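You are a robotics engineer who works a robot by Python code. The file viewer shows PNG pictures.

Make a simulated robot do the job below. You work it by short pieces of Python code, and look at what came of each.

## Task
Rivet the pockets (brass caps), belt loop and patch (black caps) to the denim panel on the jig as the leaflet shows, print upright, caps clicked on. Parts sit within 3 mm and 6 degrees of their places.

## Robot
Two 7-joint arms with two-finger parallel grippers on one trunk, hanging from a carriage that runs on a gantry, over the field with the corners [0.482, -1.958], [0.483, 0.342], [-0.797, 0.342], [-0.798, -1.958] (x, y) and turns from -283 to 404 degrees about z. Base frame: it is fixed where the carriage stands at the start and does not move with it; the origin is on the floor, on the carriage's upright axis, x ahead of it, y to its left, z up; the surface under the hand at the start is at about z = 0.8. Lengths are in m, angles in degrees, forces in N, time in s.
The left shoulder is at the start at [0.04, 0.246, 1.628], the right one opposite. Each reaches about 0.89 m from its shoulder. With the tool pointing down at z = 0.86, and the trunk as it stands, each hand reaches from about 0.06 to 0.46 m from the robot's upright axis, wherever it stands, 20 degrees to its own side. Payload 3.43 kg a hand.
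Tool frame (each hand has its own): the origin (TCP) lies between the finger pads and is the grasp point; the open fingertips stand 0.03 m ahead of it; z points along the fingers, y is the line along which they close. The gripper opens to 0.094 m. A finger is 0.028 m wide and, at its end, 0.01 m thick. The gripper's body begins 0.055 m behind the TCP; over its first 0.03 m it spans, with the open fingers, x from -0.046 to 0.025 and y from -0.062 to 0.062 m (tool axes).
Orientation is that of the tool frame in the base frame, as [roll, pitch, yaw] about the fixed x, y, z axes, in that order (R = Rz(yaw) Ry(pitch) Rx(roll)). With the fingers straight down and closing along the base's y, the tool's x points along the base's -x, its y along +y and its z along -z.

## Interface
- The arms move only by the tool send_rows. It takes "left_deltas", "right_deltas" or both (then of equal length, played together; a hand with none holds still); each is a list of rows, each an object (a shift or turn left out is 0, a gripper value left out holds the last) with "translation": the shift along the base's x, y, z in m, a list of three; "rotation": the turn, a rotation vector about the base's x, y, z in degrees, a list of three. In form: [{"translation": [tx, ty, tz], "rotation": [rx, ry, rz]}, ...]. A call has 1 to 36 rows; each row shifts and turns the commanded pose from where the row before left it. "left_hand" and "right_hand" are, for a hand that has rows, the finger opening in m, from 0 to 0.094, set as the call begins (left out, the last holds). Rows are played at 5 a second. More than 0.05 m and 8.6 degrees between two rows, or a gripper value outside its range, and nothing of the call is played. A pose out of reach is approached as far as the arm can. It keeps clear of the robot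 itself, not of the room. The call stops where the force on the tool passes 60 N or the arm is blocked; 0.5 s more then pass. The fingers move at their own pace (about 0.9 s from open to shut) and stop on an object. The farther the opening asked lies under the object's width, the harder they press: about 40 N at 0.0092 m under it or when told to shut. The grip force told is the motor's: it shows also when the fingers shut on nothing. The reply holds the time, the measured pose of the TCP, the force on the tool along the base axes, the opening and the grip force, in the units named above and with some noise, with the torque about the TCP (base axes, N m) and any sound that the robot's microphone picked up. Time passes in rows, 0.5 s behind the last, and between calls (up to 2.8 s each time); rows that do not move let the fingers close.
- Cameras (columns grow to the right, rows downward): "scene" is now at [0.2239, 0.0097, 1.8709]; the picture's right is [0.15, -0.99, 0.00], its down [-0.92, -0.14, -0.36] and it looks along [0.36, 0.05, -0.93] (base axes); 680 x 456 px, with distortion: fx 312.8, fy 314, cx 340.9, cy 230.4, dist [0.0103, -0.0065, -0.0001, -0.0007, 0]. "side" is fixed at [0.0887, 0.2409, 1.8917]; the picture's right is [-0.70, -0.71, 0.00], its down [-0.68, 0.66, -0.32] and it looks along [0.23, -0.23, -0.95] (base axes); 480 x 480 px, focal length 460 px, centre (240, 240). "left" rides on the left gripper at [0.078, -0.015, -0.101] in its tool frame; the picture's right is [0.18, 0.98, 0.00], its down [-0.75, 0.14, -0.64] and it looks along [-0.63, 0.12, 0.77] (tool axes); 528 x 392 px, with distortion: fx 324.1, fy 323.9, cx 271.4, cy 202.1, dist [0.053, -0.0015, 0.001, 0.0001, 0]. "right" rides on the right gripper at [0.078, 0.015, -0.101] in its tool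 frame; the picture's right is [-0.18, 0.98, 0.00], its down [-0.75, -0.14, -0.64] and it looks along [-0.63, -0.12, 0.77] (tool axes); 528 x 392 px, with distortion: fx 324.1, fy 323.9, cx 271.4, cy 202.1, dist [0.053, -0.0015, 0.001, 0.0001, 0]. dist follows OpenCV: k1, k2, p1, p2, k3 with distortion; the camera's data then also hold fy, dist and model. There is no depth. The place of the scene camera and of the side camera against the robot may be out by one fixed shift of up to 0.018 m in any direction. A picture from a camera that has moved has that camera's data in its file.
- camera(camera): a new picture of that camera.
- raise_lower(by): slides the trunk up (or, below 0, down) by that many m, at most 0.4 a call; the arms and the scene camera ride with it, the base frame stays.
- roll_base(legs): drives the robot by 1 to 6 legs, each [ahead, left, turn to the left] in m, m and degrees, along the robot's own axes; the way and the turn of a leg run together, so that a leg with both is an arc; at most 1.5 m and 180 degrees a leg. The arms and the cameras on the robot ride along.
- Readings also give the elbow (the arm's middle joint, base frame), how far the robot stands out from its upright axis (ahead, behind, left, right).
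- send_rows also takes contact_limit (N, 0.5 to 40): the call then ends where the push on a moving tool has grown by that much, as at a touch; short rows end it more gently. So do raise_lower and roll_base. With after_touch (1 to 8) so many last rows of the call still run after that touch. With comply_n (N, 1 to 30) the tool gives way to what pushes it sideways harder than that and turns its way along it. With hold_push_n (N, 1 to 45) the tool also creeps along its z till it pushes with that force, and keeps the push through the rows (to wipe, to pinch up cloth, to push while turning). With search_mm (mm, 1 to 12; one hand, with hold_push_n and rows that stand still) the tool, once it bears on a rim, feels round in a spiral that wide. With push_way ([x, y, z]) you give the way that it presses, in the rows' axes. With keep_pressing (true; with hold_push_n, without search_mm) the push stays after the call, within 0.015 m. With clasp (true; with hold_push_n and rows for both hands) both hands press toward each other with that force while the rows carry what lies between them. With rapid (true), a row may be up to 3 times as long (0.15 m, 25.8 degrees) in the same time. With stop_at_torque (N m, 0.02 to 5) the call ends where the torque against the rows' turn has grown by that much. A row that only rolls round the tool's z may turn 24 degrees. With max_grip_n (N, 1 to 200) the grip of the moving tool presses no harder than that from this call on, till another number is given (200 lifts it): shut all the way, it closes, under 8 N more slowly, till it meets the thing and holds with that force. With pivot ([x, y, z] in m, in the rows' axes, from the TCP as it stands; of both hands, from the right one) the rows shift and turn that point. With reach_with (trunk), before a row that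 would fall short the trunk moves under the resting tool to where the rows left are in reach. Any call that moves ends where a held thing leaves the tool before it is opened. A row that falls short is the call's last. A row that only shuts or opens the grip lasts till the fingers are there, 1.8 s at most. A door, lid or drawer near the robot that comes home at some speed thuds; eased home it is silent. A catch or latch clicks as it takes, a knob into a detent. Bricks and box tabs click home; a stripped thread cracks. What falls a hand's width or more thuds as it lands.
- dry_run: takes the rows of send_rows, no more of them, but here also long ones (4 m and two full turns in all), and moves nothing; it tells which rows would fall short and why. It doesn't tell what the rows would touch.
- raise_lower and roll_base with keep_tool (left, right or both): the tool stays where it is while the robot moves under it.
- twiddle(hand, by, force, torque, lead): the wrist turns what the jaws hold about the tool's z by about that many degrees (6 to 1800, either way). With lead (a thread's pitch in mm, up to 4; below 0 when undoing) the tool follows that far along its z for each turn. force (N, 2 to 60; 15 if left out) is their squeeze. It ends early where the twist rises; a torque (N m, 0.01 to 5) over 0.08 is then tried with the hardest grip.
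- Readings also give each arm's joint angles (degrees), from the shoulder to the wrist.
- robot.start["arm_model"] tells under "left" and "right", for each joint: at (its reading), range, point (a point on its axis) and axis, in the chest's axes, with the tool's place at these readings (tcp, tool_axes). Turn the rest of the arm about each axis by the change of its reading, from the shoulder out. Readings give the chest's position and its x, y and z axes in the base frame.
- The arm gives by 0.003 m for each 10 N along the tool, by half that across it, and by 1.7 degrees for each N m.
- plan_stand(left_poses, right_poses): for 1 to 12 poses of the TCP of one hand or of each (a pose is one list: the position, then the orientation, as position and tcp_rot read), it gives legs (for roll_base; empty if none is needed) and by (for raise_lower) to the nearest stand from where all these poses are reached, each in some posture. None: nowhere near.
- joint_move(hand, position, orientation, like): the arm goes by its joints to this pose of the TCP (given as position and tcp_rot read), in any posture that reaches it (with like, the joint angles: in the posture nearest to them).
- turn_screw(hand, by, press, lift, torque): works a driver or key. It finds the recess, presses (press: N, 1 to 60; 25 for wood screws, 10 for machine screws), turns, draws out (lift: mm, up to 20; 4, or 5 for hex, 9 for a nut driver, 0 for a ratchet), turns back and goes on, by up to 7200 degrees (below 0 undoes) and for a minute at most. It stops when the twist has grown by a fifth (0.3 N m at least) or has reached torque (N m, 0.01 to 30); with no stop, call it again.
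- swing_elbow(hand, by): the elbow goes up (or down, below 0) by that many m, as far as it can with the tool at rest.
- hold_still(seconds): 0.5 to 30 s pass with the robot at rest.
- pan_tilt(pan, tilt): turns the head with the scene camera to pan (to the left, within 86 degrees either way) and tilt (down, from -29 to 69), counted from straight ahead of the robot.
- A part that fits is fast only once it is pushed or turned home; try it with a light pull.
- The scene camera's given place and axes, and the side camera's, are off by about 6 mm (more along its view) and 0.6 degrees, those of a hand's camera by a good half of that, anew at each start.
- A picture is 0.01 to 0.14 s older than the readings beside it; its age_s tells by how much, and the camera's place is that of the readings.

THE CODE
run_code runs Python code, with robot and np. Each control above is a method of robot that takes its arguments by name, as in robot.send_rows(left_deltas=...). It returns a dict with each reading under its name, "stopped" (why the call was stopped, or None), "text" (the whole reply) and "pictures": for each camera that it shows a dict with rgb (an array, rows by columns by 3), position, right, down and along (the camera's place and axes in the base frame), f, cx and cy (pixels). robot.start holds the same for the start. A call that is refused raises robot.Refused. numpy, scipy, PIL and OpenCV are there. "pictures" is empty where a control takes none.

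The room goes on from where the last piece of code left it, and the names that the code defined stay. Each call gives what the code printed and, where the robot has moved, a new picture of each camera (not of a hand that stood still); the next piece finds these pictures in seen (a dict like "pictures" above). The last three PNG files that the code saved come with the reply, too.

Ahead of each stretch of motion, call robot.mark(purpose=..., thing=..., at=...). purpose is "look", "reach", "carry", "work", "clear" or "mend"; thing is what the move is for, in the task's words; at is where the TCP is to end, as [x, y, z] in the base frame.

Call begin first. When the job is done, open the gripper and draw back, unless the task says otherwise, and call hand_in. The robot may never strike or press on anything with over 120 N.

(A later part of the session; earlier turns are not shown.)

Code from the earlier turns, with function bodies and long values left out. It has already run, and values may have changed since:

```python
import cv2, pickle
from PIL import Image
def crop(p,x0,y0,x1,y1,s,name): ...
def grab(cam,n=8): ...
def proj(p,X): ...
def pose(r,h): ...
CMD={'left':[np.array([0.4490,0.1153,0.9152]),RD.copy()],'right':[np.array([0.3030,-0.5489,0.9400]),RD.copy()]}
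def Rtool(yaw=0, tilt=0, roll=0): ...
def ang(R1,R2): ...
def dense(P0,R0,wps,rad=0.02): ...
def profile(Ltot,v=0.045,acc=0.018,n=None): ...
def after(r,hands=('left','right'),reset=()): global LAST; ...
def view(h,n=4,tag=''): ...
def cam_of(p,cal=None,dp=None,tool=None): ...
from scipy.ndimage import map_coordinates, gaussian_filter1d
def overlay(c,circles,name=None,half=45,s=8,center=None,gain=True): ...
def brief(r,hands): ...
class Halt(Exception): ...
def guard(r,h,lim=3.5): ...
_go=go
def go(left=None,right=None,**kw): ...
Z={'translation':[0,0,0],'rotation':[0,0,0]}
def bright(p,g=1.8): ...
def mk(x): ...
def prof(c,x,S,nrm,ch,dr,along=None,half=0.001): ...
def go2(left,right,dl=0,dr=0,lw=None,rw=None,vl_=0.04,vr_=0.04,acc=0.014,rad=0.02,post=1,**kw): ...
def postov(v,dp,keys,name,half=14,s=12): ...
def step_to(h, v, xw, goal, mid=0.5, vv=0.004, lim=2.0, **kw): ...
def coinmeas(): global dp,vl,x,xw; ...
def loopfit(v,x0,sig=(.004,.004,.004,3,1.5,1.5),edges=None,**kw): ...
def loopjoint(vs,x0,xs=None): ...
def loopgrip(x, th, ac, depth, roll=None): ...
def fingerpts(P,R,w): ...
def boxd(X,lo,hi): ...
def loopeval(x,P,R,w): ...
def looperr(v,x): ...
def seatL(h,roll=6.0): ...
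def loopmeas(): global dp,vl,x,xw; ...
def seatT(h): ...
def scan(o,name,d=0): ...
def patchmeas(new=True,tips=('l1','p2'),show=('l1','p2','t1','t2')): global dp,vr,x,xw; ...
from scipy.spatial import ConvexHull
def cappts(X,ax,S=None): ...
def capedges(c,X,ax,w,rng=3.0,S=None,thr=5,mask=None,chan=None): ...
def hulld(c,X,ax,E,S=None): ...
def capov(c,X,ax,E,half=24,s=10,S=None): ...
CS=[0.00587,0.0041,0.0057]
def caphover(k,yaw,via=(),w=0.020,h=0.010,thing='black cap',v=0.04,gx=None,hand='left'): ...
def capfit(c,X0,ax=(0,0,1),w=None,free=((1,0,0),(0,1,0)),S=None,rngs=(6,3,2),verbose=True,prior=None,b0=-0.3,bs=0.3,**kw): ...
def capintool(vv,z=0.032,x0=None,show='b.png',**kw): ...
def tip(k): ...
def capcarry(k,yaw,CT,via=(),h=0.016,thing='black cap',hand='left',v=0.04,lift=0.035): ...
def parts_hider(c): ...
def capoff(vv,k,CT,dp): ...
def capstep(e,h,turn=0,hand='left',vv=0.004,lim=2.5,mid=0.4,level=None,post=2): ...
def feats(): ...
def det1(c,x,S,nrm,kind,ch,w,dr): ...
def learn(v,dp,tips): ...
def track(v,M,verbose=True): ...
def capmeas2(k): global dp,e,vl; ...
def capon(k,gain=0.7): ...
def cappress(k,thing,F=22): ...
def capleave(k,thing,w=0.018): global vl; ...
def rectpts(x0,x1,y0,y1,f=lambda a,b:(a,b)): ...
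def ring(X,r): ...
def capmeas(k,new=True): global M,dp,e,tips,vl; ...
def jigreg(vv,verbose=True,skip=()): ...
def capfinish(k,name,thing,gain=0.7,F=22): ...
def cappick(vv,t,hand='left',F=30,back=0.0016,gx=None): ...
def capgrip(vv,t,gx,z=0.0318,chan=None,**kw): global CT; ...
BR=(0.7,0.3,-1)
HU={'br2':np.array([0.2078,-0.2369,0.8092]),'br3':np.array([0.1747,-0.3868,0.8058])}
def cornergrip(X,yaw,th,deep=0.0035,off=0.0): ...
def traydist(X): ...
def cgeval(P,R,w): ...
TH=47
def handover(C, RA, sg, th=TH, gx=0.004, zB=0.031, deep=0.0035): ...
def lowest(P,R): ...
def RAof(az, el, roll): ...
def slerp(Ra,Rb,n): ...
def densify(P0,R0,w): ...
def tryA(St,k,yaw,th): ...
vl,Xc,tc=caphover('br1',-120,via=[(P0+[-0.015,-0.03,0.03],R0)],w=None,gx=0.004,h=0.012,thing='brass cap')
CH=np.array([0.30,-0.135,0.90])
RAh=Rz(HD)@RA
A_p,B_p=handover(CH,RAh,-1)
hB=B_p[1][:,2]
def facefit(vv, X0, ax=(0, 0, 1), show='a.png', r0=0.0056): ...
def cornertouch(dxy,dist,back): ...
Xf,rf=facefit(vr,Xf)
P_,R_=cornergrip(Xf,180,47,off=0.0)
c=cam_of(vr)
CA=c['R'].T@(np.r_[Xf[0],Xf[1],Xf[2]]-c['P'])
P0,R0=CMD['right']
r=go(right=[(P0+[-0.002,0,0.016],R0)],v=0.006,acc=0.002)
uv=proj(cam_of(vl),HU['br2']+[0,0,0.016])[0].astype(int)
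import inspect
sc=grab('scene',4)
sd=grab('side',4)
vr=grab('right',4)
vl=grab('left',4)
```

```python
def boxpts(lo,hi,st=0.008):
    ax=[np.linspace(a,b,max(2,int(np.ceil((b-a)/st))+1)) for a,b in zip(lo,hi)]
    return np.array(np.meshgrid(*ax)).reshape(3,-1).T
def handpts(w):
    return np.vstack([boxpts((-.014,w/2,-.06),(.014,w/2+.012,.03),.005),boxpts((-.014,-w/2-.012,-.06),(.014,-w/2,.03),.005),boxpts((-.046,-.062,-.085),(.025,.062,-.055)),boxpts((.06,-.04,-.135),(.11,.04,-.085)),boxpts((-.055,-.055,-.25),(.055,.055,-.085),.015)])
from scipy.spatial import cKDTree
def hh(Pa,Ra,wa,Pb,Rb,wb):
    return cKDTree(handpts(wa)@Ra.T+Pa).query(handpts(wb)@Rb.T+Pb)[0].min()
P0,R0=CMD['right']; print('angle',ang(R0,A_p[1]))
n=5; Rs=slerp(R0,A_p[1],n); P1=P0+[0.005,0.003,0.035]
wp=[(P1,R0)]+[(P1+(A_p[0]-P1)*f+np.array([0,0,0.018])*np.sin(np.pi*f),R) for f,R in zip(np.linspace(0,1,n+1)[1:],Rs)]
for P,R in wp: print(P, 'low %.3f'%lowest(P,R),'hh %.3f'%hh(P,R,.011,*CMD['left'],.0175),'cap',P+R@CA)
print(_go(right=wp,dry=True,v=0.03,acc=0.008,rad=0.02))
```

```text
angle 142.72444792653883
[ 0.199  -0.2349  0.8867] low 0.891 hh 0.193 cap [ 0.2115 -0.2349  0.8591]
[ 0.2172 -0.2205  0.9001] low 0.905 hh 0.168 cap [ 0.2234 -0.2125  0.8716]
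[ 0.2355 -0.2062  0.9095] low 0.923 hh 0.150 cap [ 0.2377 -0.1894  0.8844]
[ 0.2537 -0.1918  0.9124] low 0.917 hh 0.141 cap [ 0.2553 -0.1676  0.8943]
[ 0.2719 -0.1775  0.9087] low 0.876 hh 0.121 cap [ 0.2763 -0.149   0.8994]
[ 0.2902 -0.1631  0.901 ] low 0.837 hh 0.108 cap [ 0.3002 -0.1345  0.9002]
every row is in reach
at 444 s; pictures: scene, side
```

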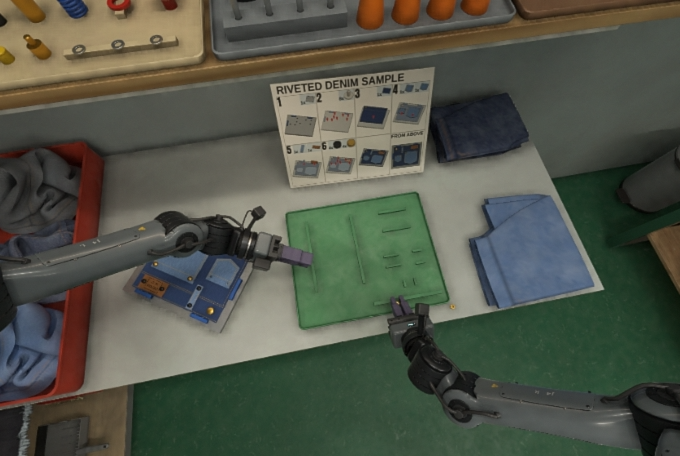

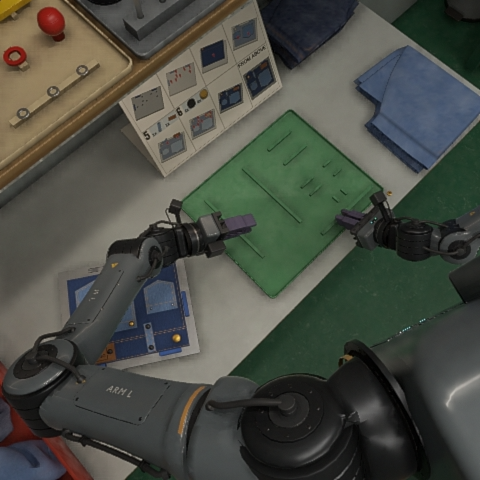

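```python
robot.mark(purpose='carry',thing='brass cap',at=[float(a) for a in A_p[0]])
at,L=dense(*CMD['right'],wp,0.02); nR=len(profile(L,0.04,0.008)); print(nR)
r=go2([(B_p[0]-hB*0.03,B_p[1])],wp,dl=max(0,nR-8),dr=0,vl_=0.016,vr_=0.04,acc=0.008,post=1)
vl=view('left',8); vr=view('right',8)
Image.fromarray(cv2.resize(vl['rgb'],None,fx=2,fy=2,interpolation=cv2.INTER_CUBIC)).save('a.png')
Image.fromarray(cv2.resize(vr['rgb'],None,fx=2,fy=2,interpolation=cv2.INTER_CUBIC)).save('b.png')
```

```text
26
left t 449.2 pos [0.3144, -0.0796, 0.926] rot [113.0, -0.2, -19.5] F [0.5, -0.1, -0.7] T [0.01, 0.0, -0.01] w 0.0175 g 0.0 q [ 44  41 -91  81 -18  31 -58]
right t 449.2 pos [0.29, -0.162, 0.9011] rot [-180.0, 66.1, -109.3] F [-0.4, 0.0, 0.6] T [0.0, 0.02, 0.01] w 0.0106 g 8.8 q [ 31  30 -65  71 -41  24  14]
at 449 s; pictures: scene, right, left, side, a.png, b.png
```

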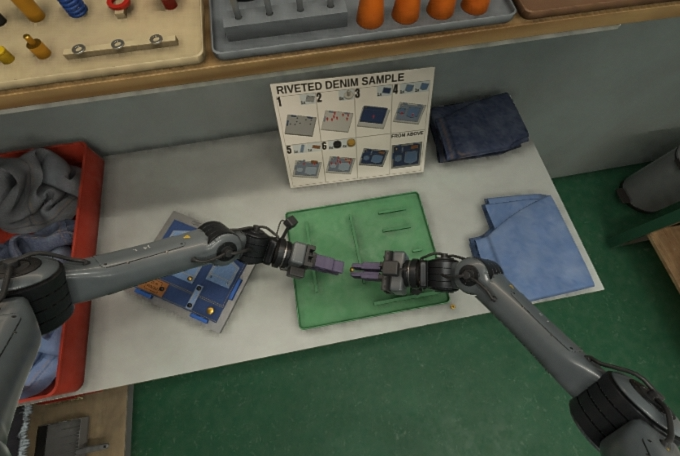

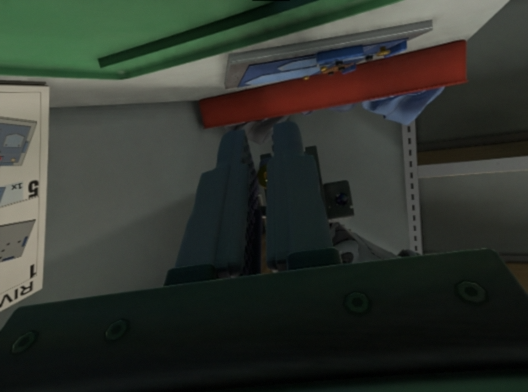

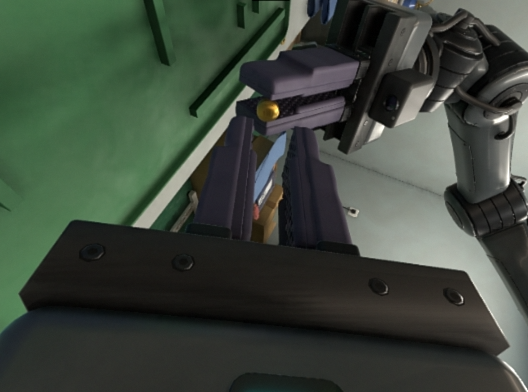

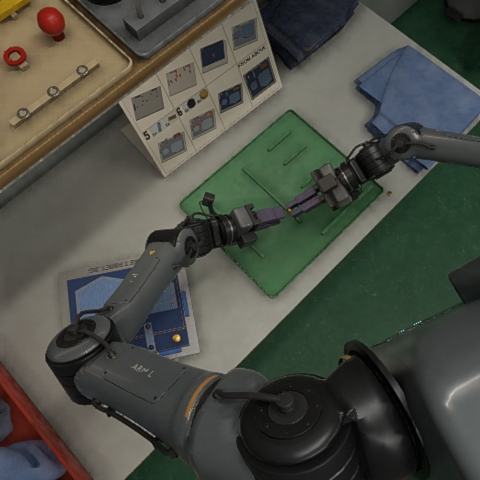

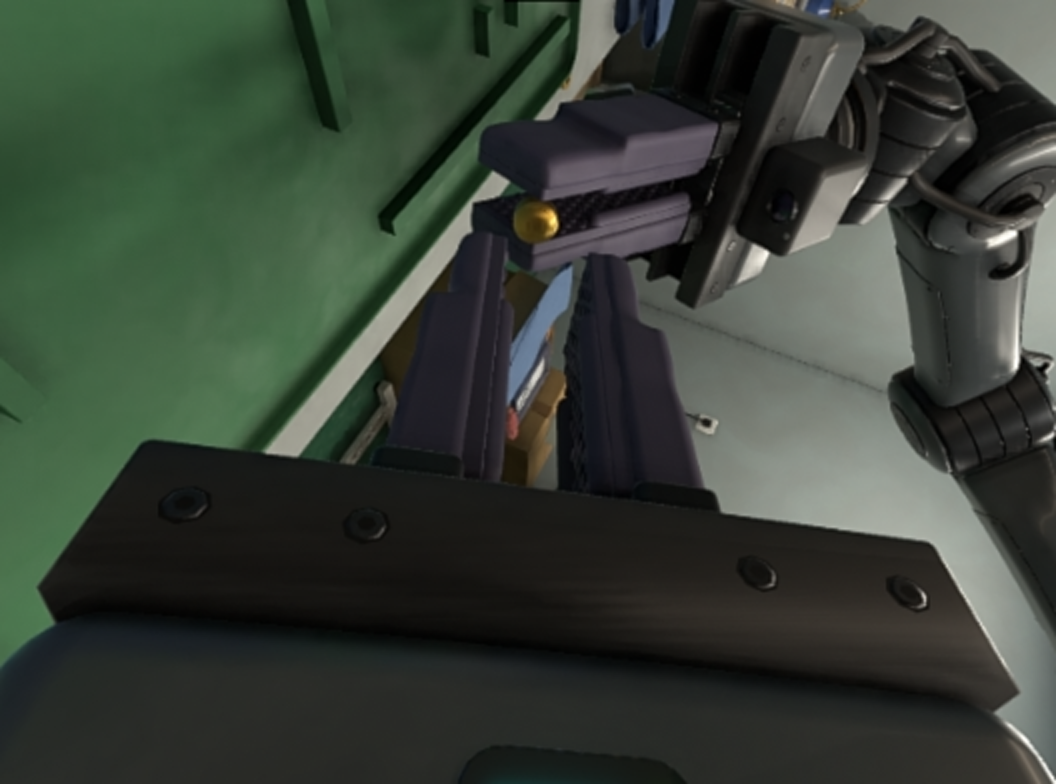

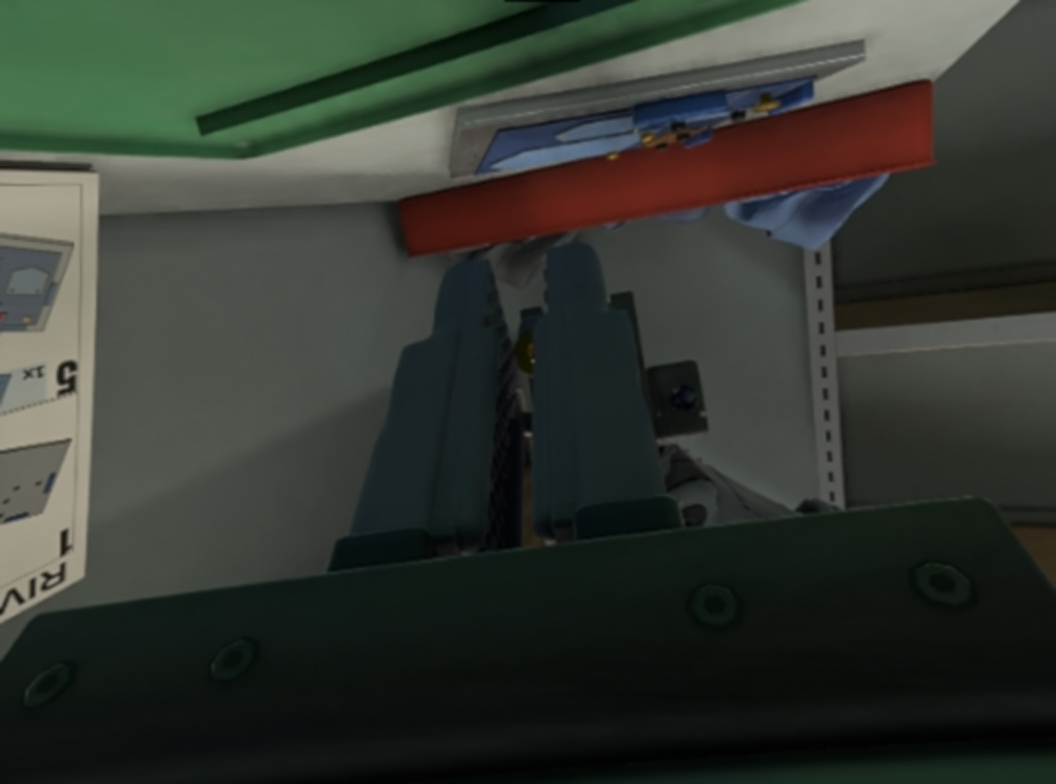

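```python
print(CS,BR)
cl=cam_of(vl); cr=cam_of(vr)
Xp=cr['P']+cr['R']@CA; print('pred',Xp, 'in left tool',cl['R'].T@(Xp-cl['P']))
axc=-(cr['R']@(Rtool(0,-47).T@[0,0,1.])); print(axc)
X,E=capfit(cl,Xp,ax=axc,w=vl['w'],free=[cl['R'][:,0],cl['R'][:,1]],rngs=(8,4,2),chan=BR,thr=3)
print('in left tool',(cl['R'].T@(X-cl['P'])*1000).round(2))
Image.fromarray(capov(cl,X,axc,E,45,10)).save('a.png')
crop(bright(vl),220,30,380,160,7,'b.png')
```

```text
[0.00587, 0.0041, 0.0057] (0.7, 0.3, -1)
pred [ 0.3007 -0.1335  0.9004] in left tool [ 0.0053 -0.0022  0.0607]
[0.3043 0.8676 0.3932]
cap [ 0.3014 -0.1338  0.9004] n 45 inl 0.71 bias -0.85
in left tool [ 6.08 -2.16 60.73]
at 449 s; pictures: a.png, b.png
```

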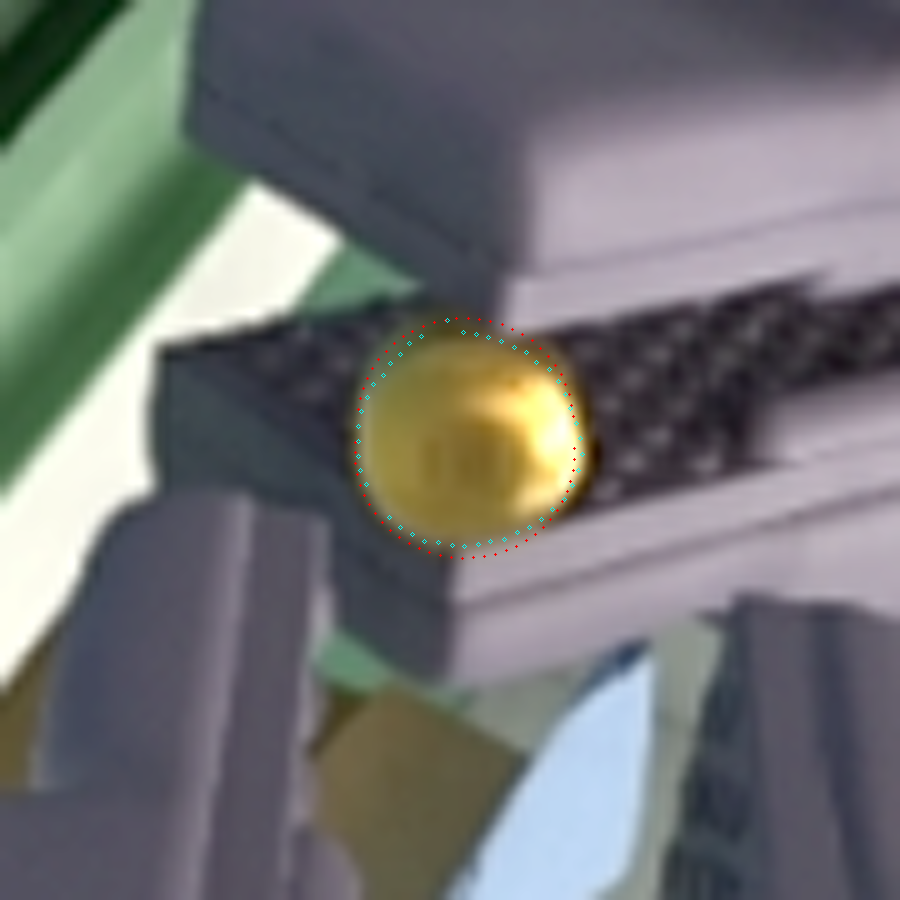

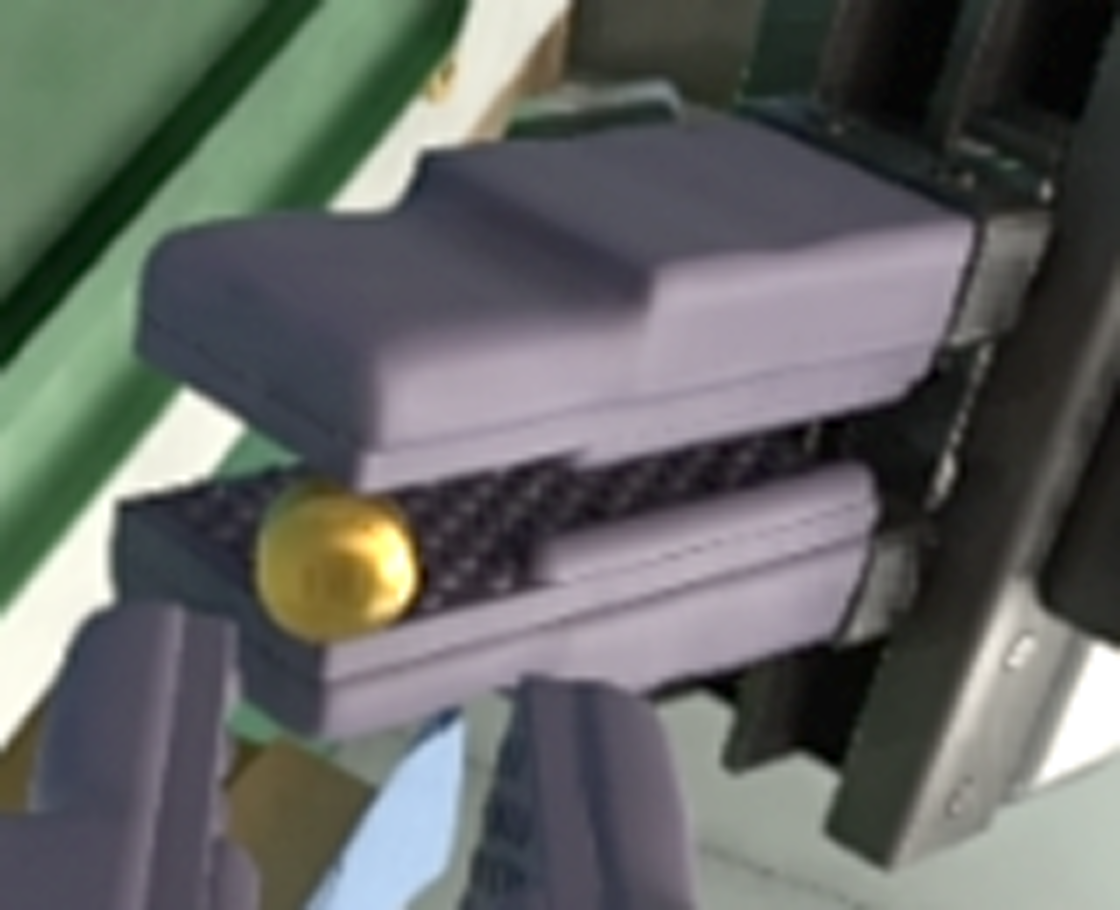

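```python
def boxedges(lo,hi):
    c=np.array([[x,y,z] for x in (lo[0],hi[0]) for y in (lo[1],hi[1]) for z in (lo[2],hi[2])])
    return [(c[i],c[j]) for i in range(8) for j in range(i+1,8) if np.sum(c[i]!=c[j])==1]
def fingeredges(w):
    out=[]
    for s in (1,-1):
        a,b=sorted([s*w/2,s*(w/2+0.010)]); out+=boxedges((-.014,a,0.008),(.014,b,.030))
        a,b=sorted([s*w/2,s*(w/2+0.015)]); out+=boxedges((-.014,a,-0.04),(.014,b,.008))
    return out
def drawhands(c,hands,cen,half,s,name=None,cap=None,gain=True):
    im=overlay(c,[],center=cen,half=half,s=s,gain=gain); o=np.array([int(cen[0])-half,int(cen[1])-half]); T=lambda u:((u-o+.5)*s-.5)
    raw=im.copy()
    for (P,R,w),col in zip(hands,[(255,0,0),(0,255,255)]):
        for a,b in fingeredges(w):
            u=T(proj(c,np.array([P+R@a,P+R@b]))); cv2.line(im,tuple(int(round(x)) for x in u[0]),tuple(int(round(x)) for x in u[1]),col,1,cv2.LINE_AA)
    if cap is not None:
        uv=proj(c,cappts(*cap))
        for u in T(uv[ConvexHull(uv).vertices]): cv2.circle(im,(int(round(u[0])),int(round(u[1]))),1,(255,255,0),-1)
    out=np.hstack([raw,im])
    if name: Image.fromarray(out).save(name)
    return out
sc=grab('scene',24); sc['cam']='scene'; sd=grab('side',24); sd['cam']='side'
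H=[(cl['P'],cl['R'],vl['w']),(cr['P'],cr['R'],0.0118)]
for p,n in ((sc,'a.png'),(sd,'b.png')):
    c=cam_of(p); drawhands(c,H,proj(c,Xp-hB*0.015)[0],24,16,n,cap=(Xp,axc))
drawhands(cl,H,proj(cl,Xp)[0]+[30,0],65,6,'c.png',cap=(Xp,axc));
```

```text
at 449 s; pictures: a.png, b.png, c.png
```

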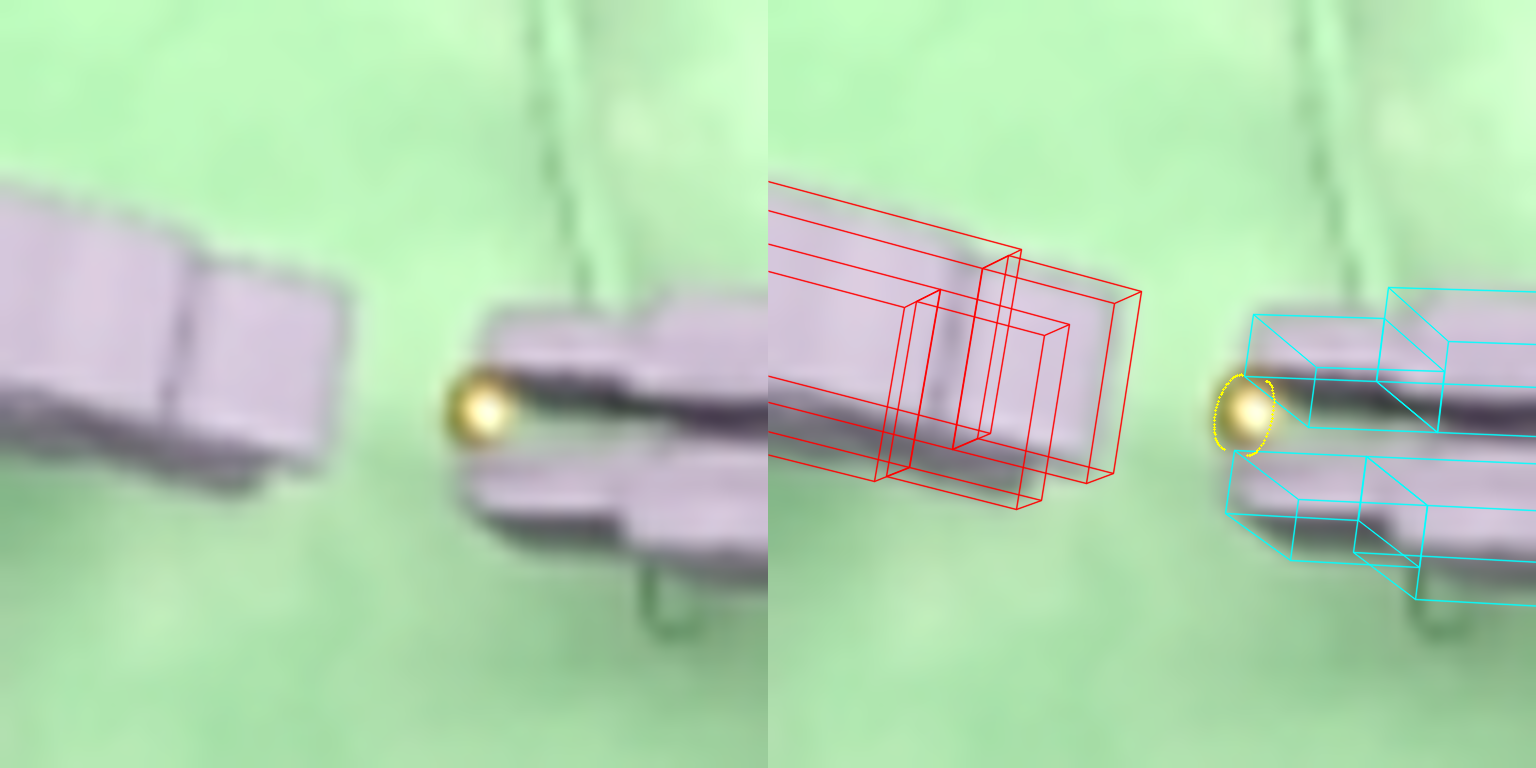

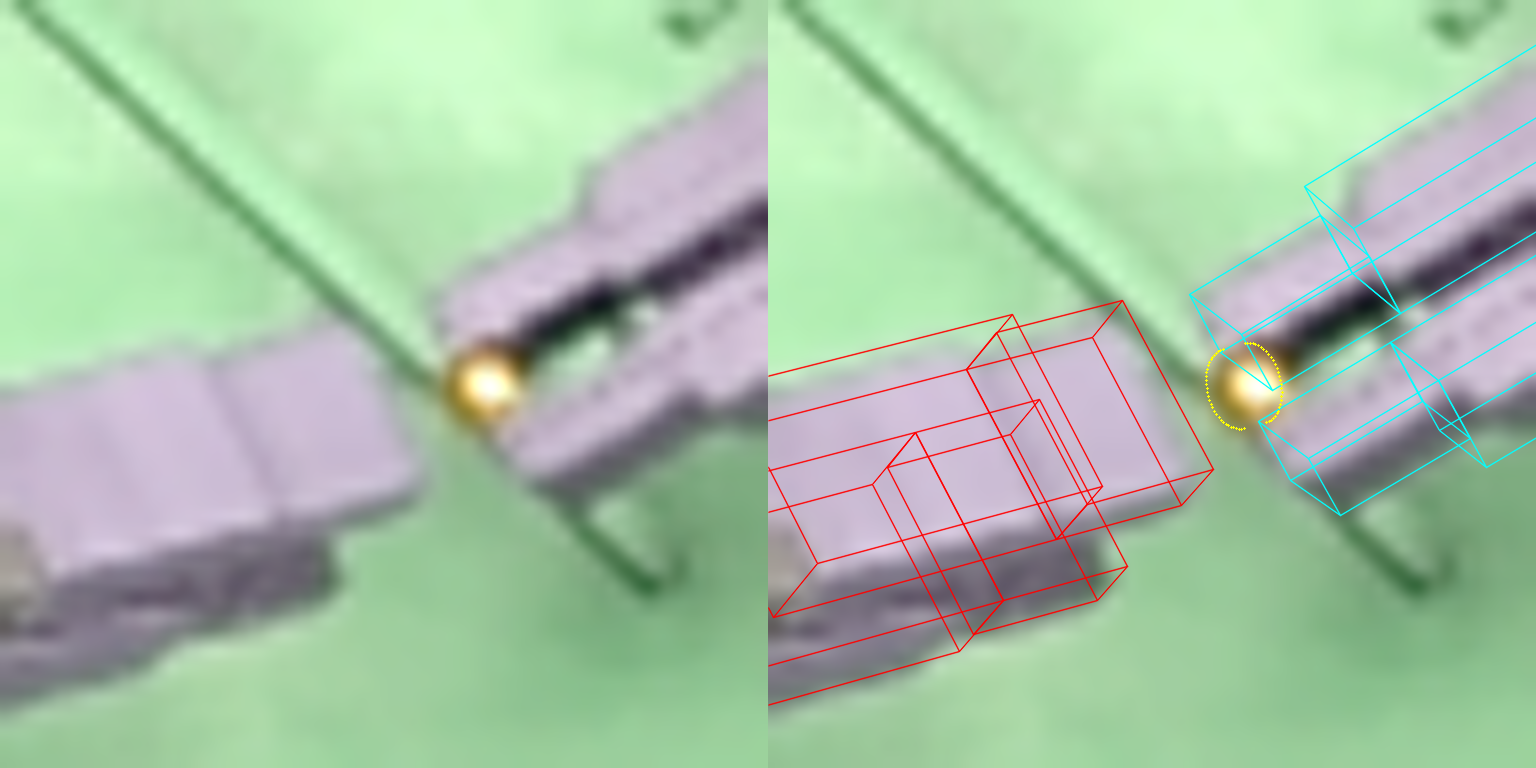

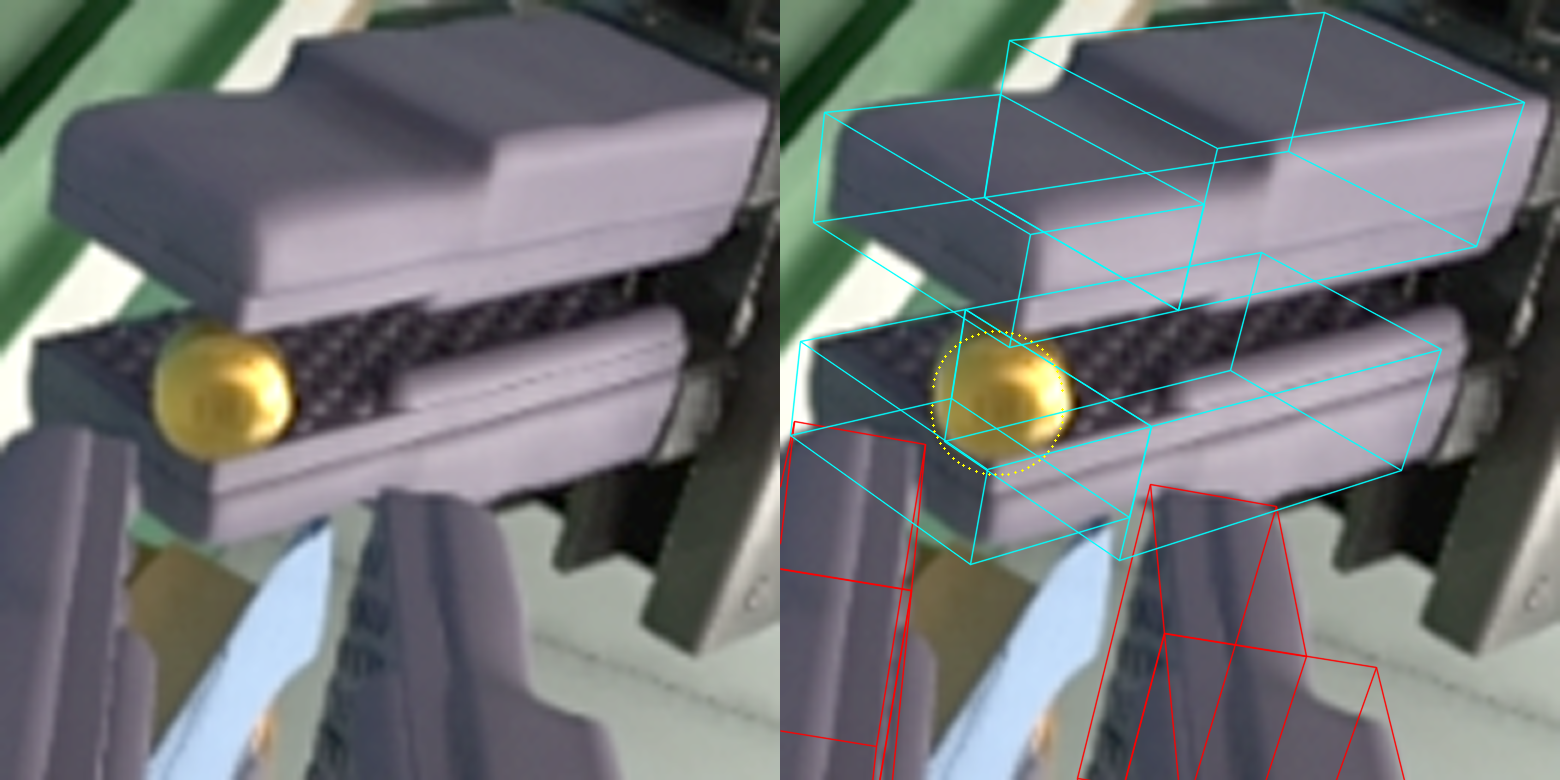

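```python
import matplotlib; matplotlib.use('Agg'); import matplotlib.pyplot as plt
def greenimg(c,ptF):
    im=c['rgb'].astype(float); u=proj(c,ptF)[0]; F=im[int(u[1])-1:int(u[1])+2,int(u[0])-1:int(u[0])+2].reshape(-1,3).mean(0)
    k=F[1]/((F[0]+F[2])/2); return im[...,1]-k*(im[...,0]+im[...,2])/2
def prof(c,g,pts):
    uv=proj(c,pts); return map_coordinates(g,[uv[:,1],uv[:,0]],order=3,mode='nearest')
fig,axs=plt.subplots(2,3,figsize=(16,9))
for j,p in enumerate((sc,sd)):
    c=cam_of(p); g=greenimg(c,cl['P']+cl['R']@[0,0.0187,0.018]); lum=c['rgb'].astype(float).mean(2)
    zz=np.arange(0.015,0.075,0.0002); wl=vl['w']
    for x in (-0.008,0,0.008):
        pts=cl['P']+np.c_[x+0*zz,wl/2+0*zz,zz]@cl['R'].T; axs[j,0].plot(zz*1000,prof(c,g,pts),label='x %g'%x); axs[j,0].plot(zz*1000,prof(c,lum,pts)/2,':')
    axs[j,0].axvline(30); axs[j,0].grid(); axs[j,0].legend()
    # right apex edges
    hA_=-axc; tt=np.arange(-0.015,0.015,0.0002)
    for y in (-0.0125,-0.010,0.010,0.0125):
        pts=cr['P']+cr['R']@[-0.014,y,0.03]+tt[:,None]*hA_; axs[j,1].plot(tt*1000,prof(c,g,pts),label='y %g'%y)
    axs[j,1].axvline(0); axs[j,1].grid(); axs[j,1].legend()
    xx=np.arange(-0.03,0.03,0.0002)
    for z in (0.018,0.024):
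        pts=cl['P']+np.c_[xx,wl/2+0.005+0*xx,z+0*xx]@cl['R'].T; axs[j,2].plot(xx*1000,prof(c,g,pts))
    axs[j,2].axvline(14); axs[j,2].axvline(-14); axs[j,2].grid()
    print(cl['R'].T@((Xp-c['position'])/np.linalg.norm(Xp-c['position'])))
plt.tight_layout(); plt.savefig('a.png',dpi=90); plt.close()
```

```text
Traceback (most recent call last):
  File "code190", line 2, in <module>
    import matplotlib; matplotlib.use('Agg'); import matplotlib.pyplot as plt
    ^^^^^^^^^^^^^^^^^
ModuleNotFoundError: No module named 'matplotlib'
at 449 s; pictures: none, as the robot has not moved
```

```python
def greenimg(c,ptF):
    im=c['rgb'].astype(float); u=proj(c,ptF)[0]; F=im[int(u[1])-1:int(u[1])+2,int(u[0])-1:int(u[0])+2].reshape(-1,3).mean(0)
    k=F[1]/((F[0]+F[2])/2); return im[...,1]-k*(im[...,0]+im[...,2])/2
def prof(c,g,pts):
    uv=proj(c,pts); return map_coordinates(g,[uv[:,1],uv[:,0]],order=3,mode='nearest')
def cross(t,pr,hi=None):
    hi=pr.max() if hi is None else hi; i=np.where(np.diff(np.sign(pr-hi/2))!=0)[0]; return np.round(t[i]*1000,1),round(hi,1)
ims=[]
for j,p in enumerate((sc,sd)):
    c=cam_of(p); g=greenimg(c,cl['P']+cl['R']@[0,0.0187,0.018]); lum=c['rgb'].astype(float).mean(2); wl=vl['w']
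    print('cam dir in left tool',cl['R'].T@((Xp-c['position'])/np.linalg.norm(Xp-c['position'])))
    zz=np.arange(0.015,0.042,0.0001)
    for x in (-0.008,0,0.008):
        pts=cl['P']+np.c_[x+0*zz,wl/2+0*zz,zz]@cl['R'].T; print(' tip',x,cross(zz,prof(c,g,pts)))
    hA_=-axc; tt=np.arange(-0.012,0.010,0.0001)
    for y in (-0.0125,-0.010,0.010,0.0125):
        pts=cr['P']+cr['R']@[-0.014,y,0.03]+tt[:,None]*hA_; print(' apex',y,cross(tt,prof(c,g,pts)))
    xx=np.arange(-0.026,0.026,0.0001)
    for z in (0.018,0.022):
        pts=cl['P']+np.c_[xx,wl/2+0.005+0*xx,z+0*xx]@cl['R'].T; print(' sides',z,cross(xx,prof(c,g,pts)))
    q=dict(c); q['rgb']=np.repeat(np.clip(g/g[int(proj(c,Xp)[0][1])-20:int(proj(c,Xp)[0][1])+20,int(proj(c,Xp)[0][0])-20:int(proj(c,Xp)[0][0])+20].max()*255,0,255).astype(np.uint8)[...,None],3,2)
    ims.append(drawhands(q,H,proj(c,Xp-hB*0.015)[0],20,16,cap=(Xp,axc),gain=False))
Image.fromarray(np.vstack(ims)).save('a.png')
```

```text
cam dir in left tool [ 0.2405 -0.8912  0.3846]
 tip -0.008 (array([31.3]), np.float64(37.4))
 tip 0 (array([31.7]), np.float64(39.9))
 tip 0.008 (array([31.7]), np.float64(42.6))
 apex -0.0125 (array([-0.5]), np.float64(43.9))
 apex -0.01 (array([-0.8]), np.float64(42.9))
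 apex 0.01 (array([-1.]), np.float64(37.5))
 apex 0.0125 (array([-0.2]), np.float64(36.8))
 sides 0.018 (array([-19.9,  15.5]), np.float64(45.7))
 sides 0.022 (array([-16.5,  15.4]), np.float64(45.4))
cam dir in left tool [ 0.2993 -0.7436  0.5979]
 tip -0.008 (array([34.9]), np.float64(24.1))
 tip 0 (array([35.2]), np.float64(22.0))
 tip 0.008 (array([35.4]), np.float64(25.6))
 apex -0.0125 (array([-0.]), np.float64(33.9))
 apex -0.01 (array([-0.8]), np.float64(31.0))
 apex 0.01 (array([-2.]), np.float64(24.3))
 apex 0.0125 (array([-1.5]), np.float64(25.1))
 sides 0.018 (array([-17.4,  14.2]), np.float64(37.0))
 sides 0.022 (array([-16.8,  14.1]), np.float64(34.3))
at 449 s; pictures: a.png
```

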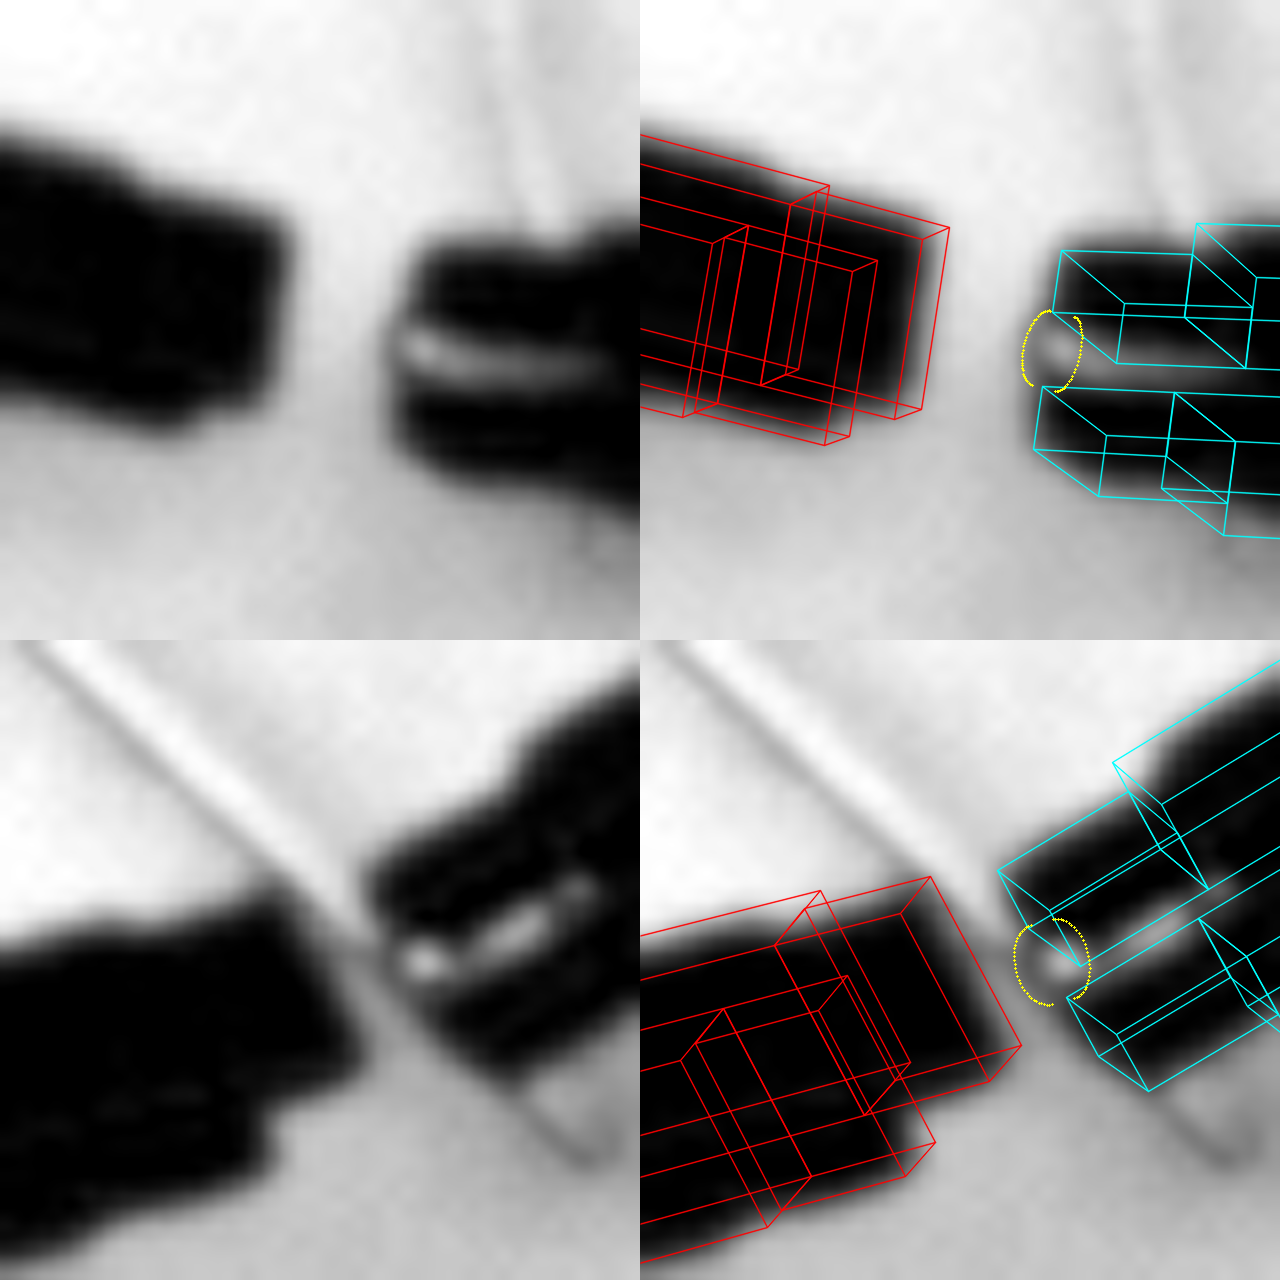

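```python
vr2=view('right',24); cr2=cam_of(vr2,tool=(cr['P'],cr['R']))
def lines(c,segs,cen,half,s,gamma=0.6):
    x0,y0=int(cen[0])-half,int(cen[1])-half; im=c['rgb'][y0:y0+2*half,x0:x0+2*half].astype(float); im=(255*np.clip(im/np.percentile(im,99),0,1)**gamma).astype(np.uint8); im=cv2.resize(im,None,fx=s,fy=s,interpolation=cv2.INTER_CUBIC); raw=im.copy()
    T=lambda u:((u-[x0,y0]+.5)*s-.5)
    for a,b,col in segs:
        u=T(proj(c,np.array([a,b]))); cv2.line(im,tuple(int(round(x)) for x in u[0]),tuple(int(round(x)) for x in u[1]),col,1,cv2.LINE_AA)
    return np.hstack([raw,im])
W=lambda c,p:c['P']+c['R']@np.array(p)
segs=[(W(cl,a),W(cl,b),(255,0,0)) for a,b in fingeredges(vl['w'])[:12]+fingeredges(vl['w'])[24:36]+boxedges((-.025,-.048,-.085),(.025,.048,-.055))]
segs+=[(cl['position']-cl['right']*.004,cl['position']+cl['right']*.004,(255,255,0)),(cl['position']-cl['down']*.004,cl['position']+cl['down']*.004,(255,255,0))]
Image.fromarray(lines(cr2,segs,(300,190),64,6)).save('a.png')
segs=[(W(cl,a),W(cl,b),(255,0,0)) for a,b in boxedges((-.025,-.048,-.085),(.025,.048,-.055))]
Image.fromarray(lines(cl,segs,(180,250),140,3)).save('b.png')
```

```text
at 449 s; pictures: a.png, b.png
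```

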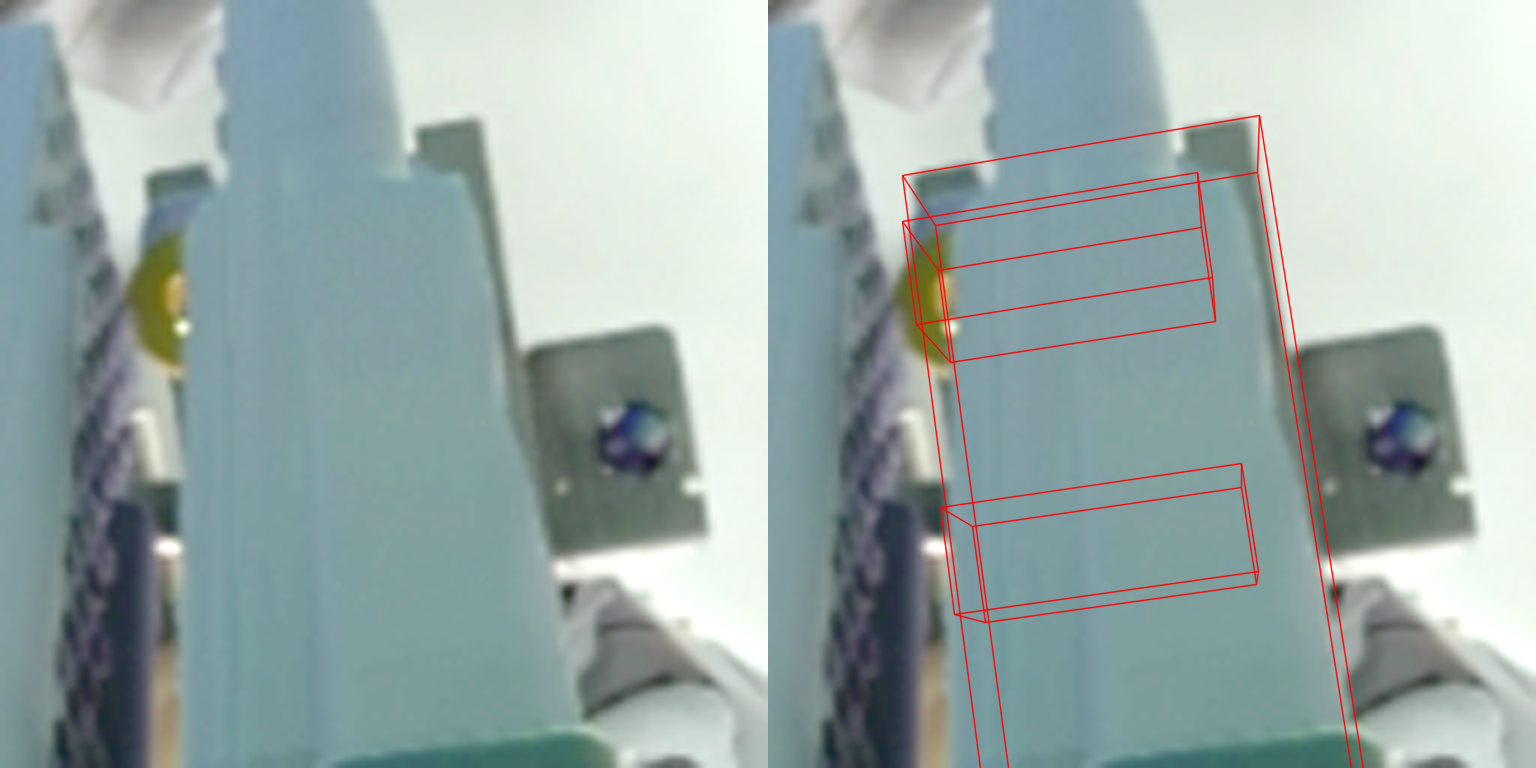

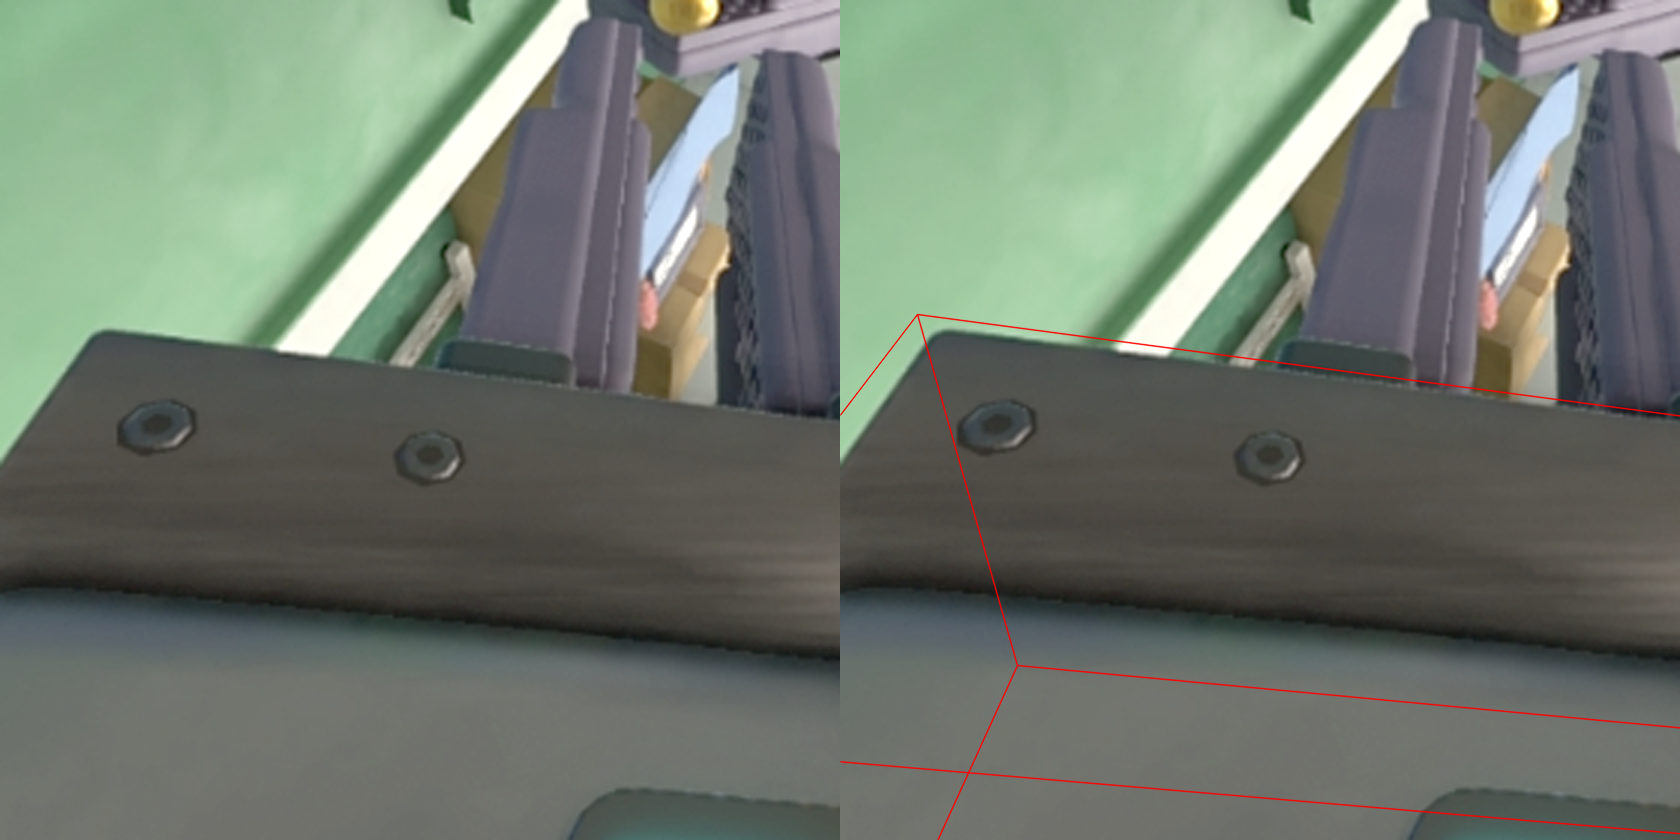

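```python
def hmeas(g=0.0012,show='a.png',n=8):
    global vl,vr,cl,cr,axc,Xc,tc
    vl=view('left',n); vr=view('right',n); cl=cam_of(vl); cr=cam_of(vr)
    axc=-(cr['R']@(Rtool(0,-47).T@[0,0,1.])); Xp=cr['P']+cr['R']@CA; print('kinematic',(cl['R'].T@(Xp-cl['P'])*1000).round(2))
    Xc,E=capfit(cl,Xp+cl['R'][:,2]*g,ax=axc,w=vl['w'],free=[cl['R'][:,0],cl['R'][:,1]],rngs=(7,4,2),chan=BR,thr=3,b0=-0.7)
    tc=cl['R'].T@(Xc-cl['P']); print('in left tool',(tc*1000).round(2))
    if show: Image.fromarray(capov(cl,Xc,axc,E,45,10)).save(show)
    return tc
tc=np.array([0.0055,-0.0021,0.0619]); goal=np.array([0.004,0,0.0308])
P0,R0=CMD['left']; d=R0@(tc-goal)
robot.mark(purpose='reach',thing='brass cap',at=[float(a) for a in P0+d])
r=go(left=[(P0+d-hB*0.018,R0),(P0+d-hB*0.008,R0)],v=0.005,acc=0.002,rad=0.004,post=2,contact_limit=2.5)
hmeas()
```

```text
left t 451.3 pos [0.3082, -0.0997, 0.9152] rot [113.0, -0.2, -19.5] F [0.1, -0.4, -0.4] T [0.03, -0.02, -0.02] w 0.0175 g 0.1 q [ 44  37 -91  78 -17  31 -58]
kinematic [ 4.63  0.42 37.53]
cap [ 0.2999 -0.1345  0.9   ] n 48 inl 0.62 bias -0.51
in left tool [ 4.1   0.46 38.73]
at 451 s; pictures: scene, left, side, a.png
```

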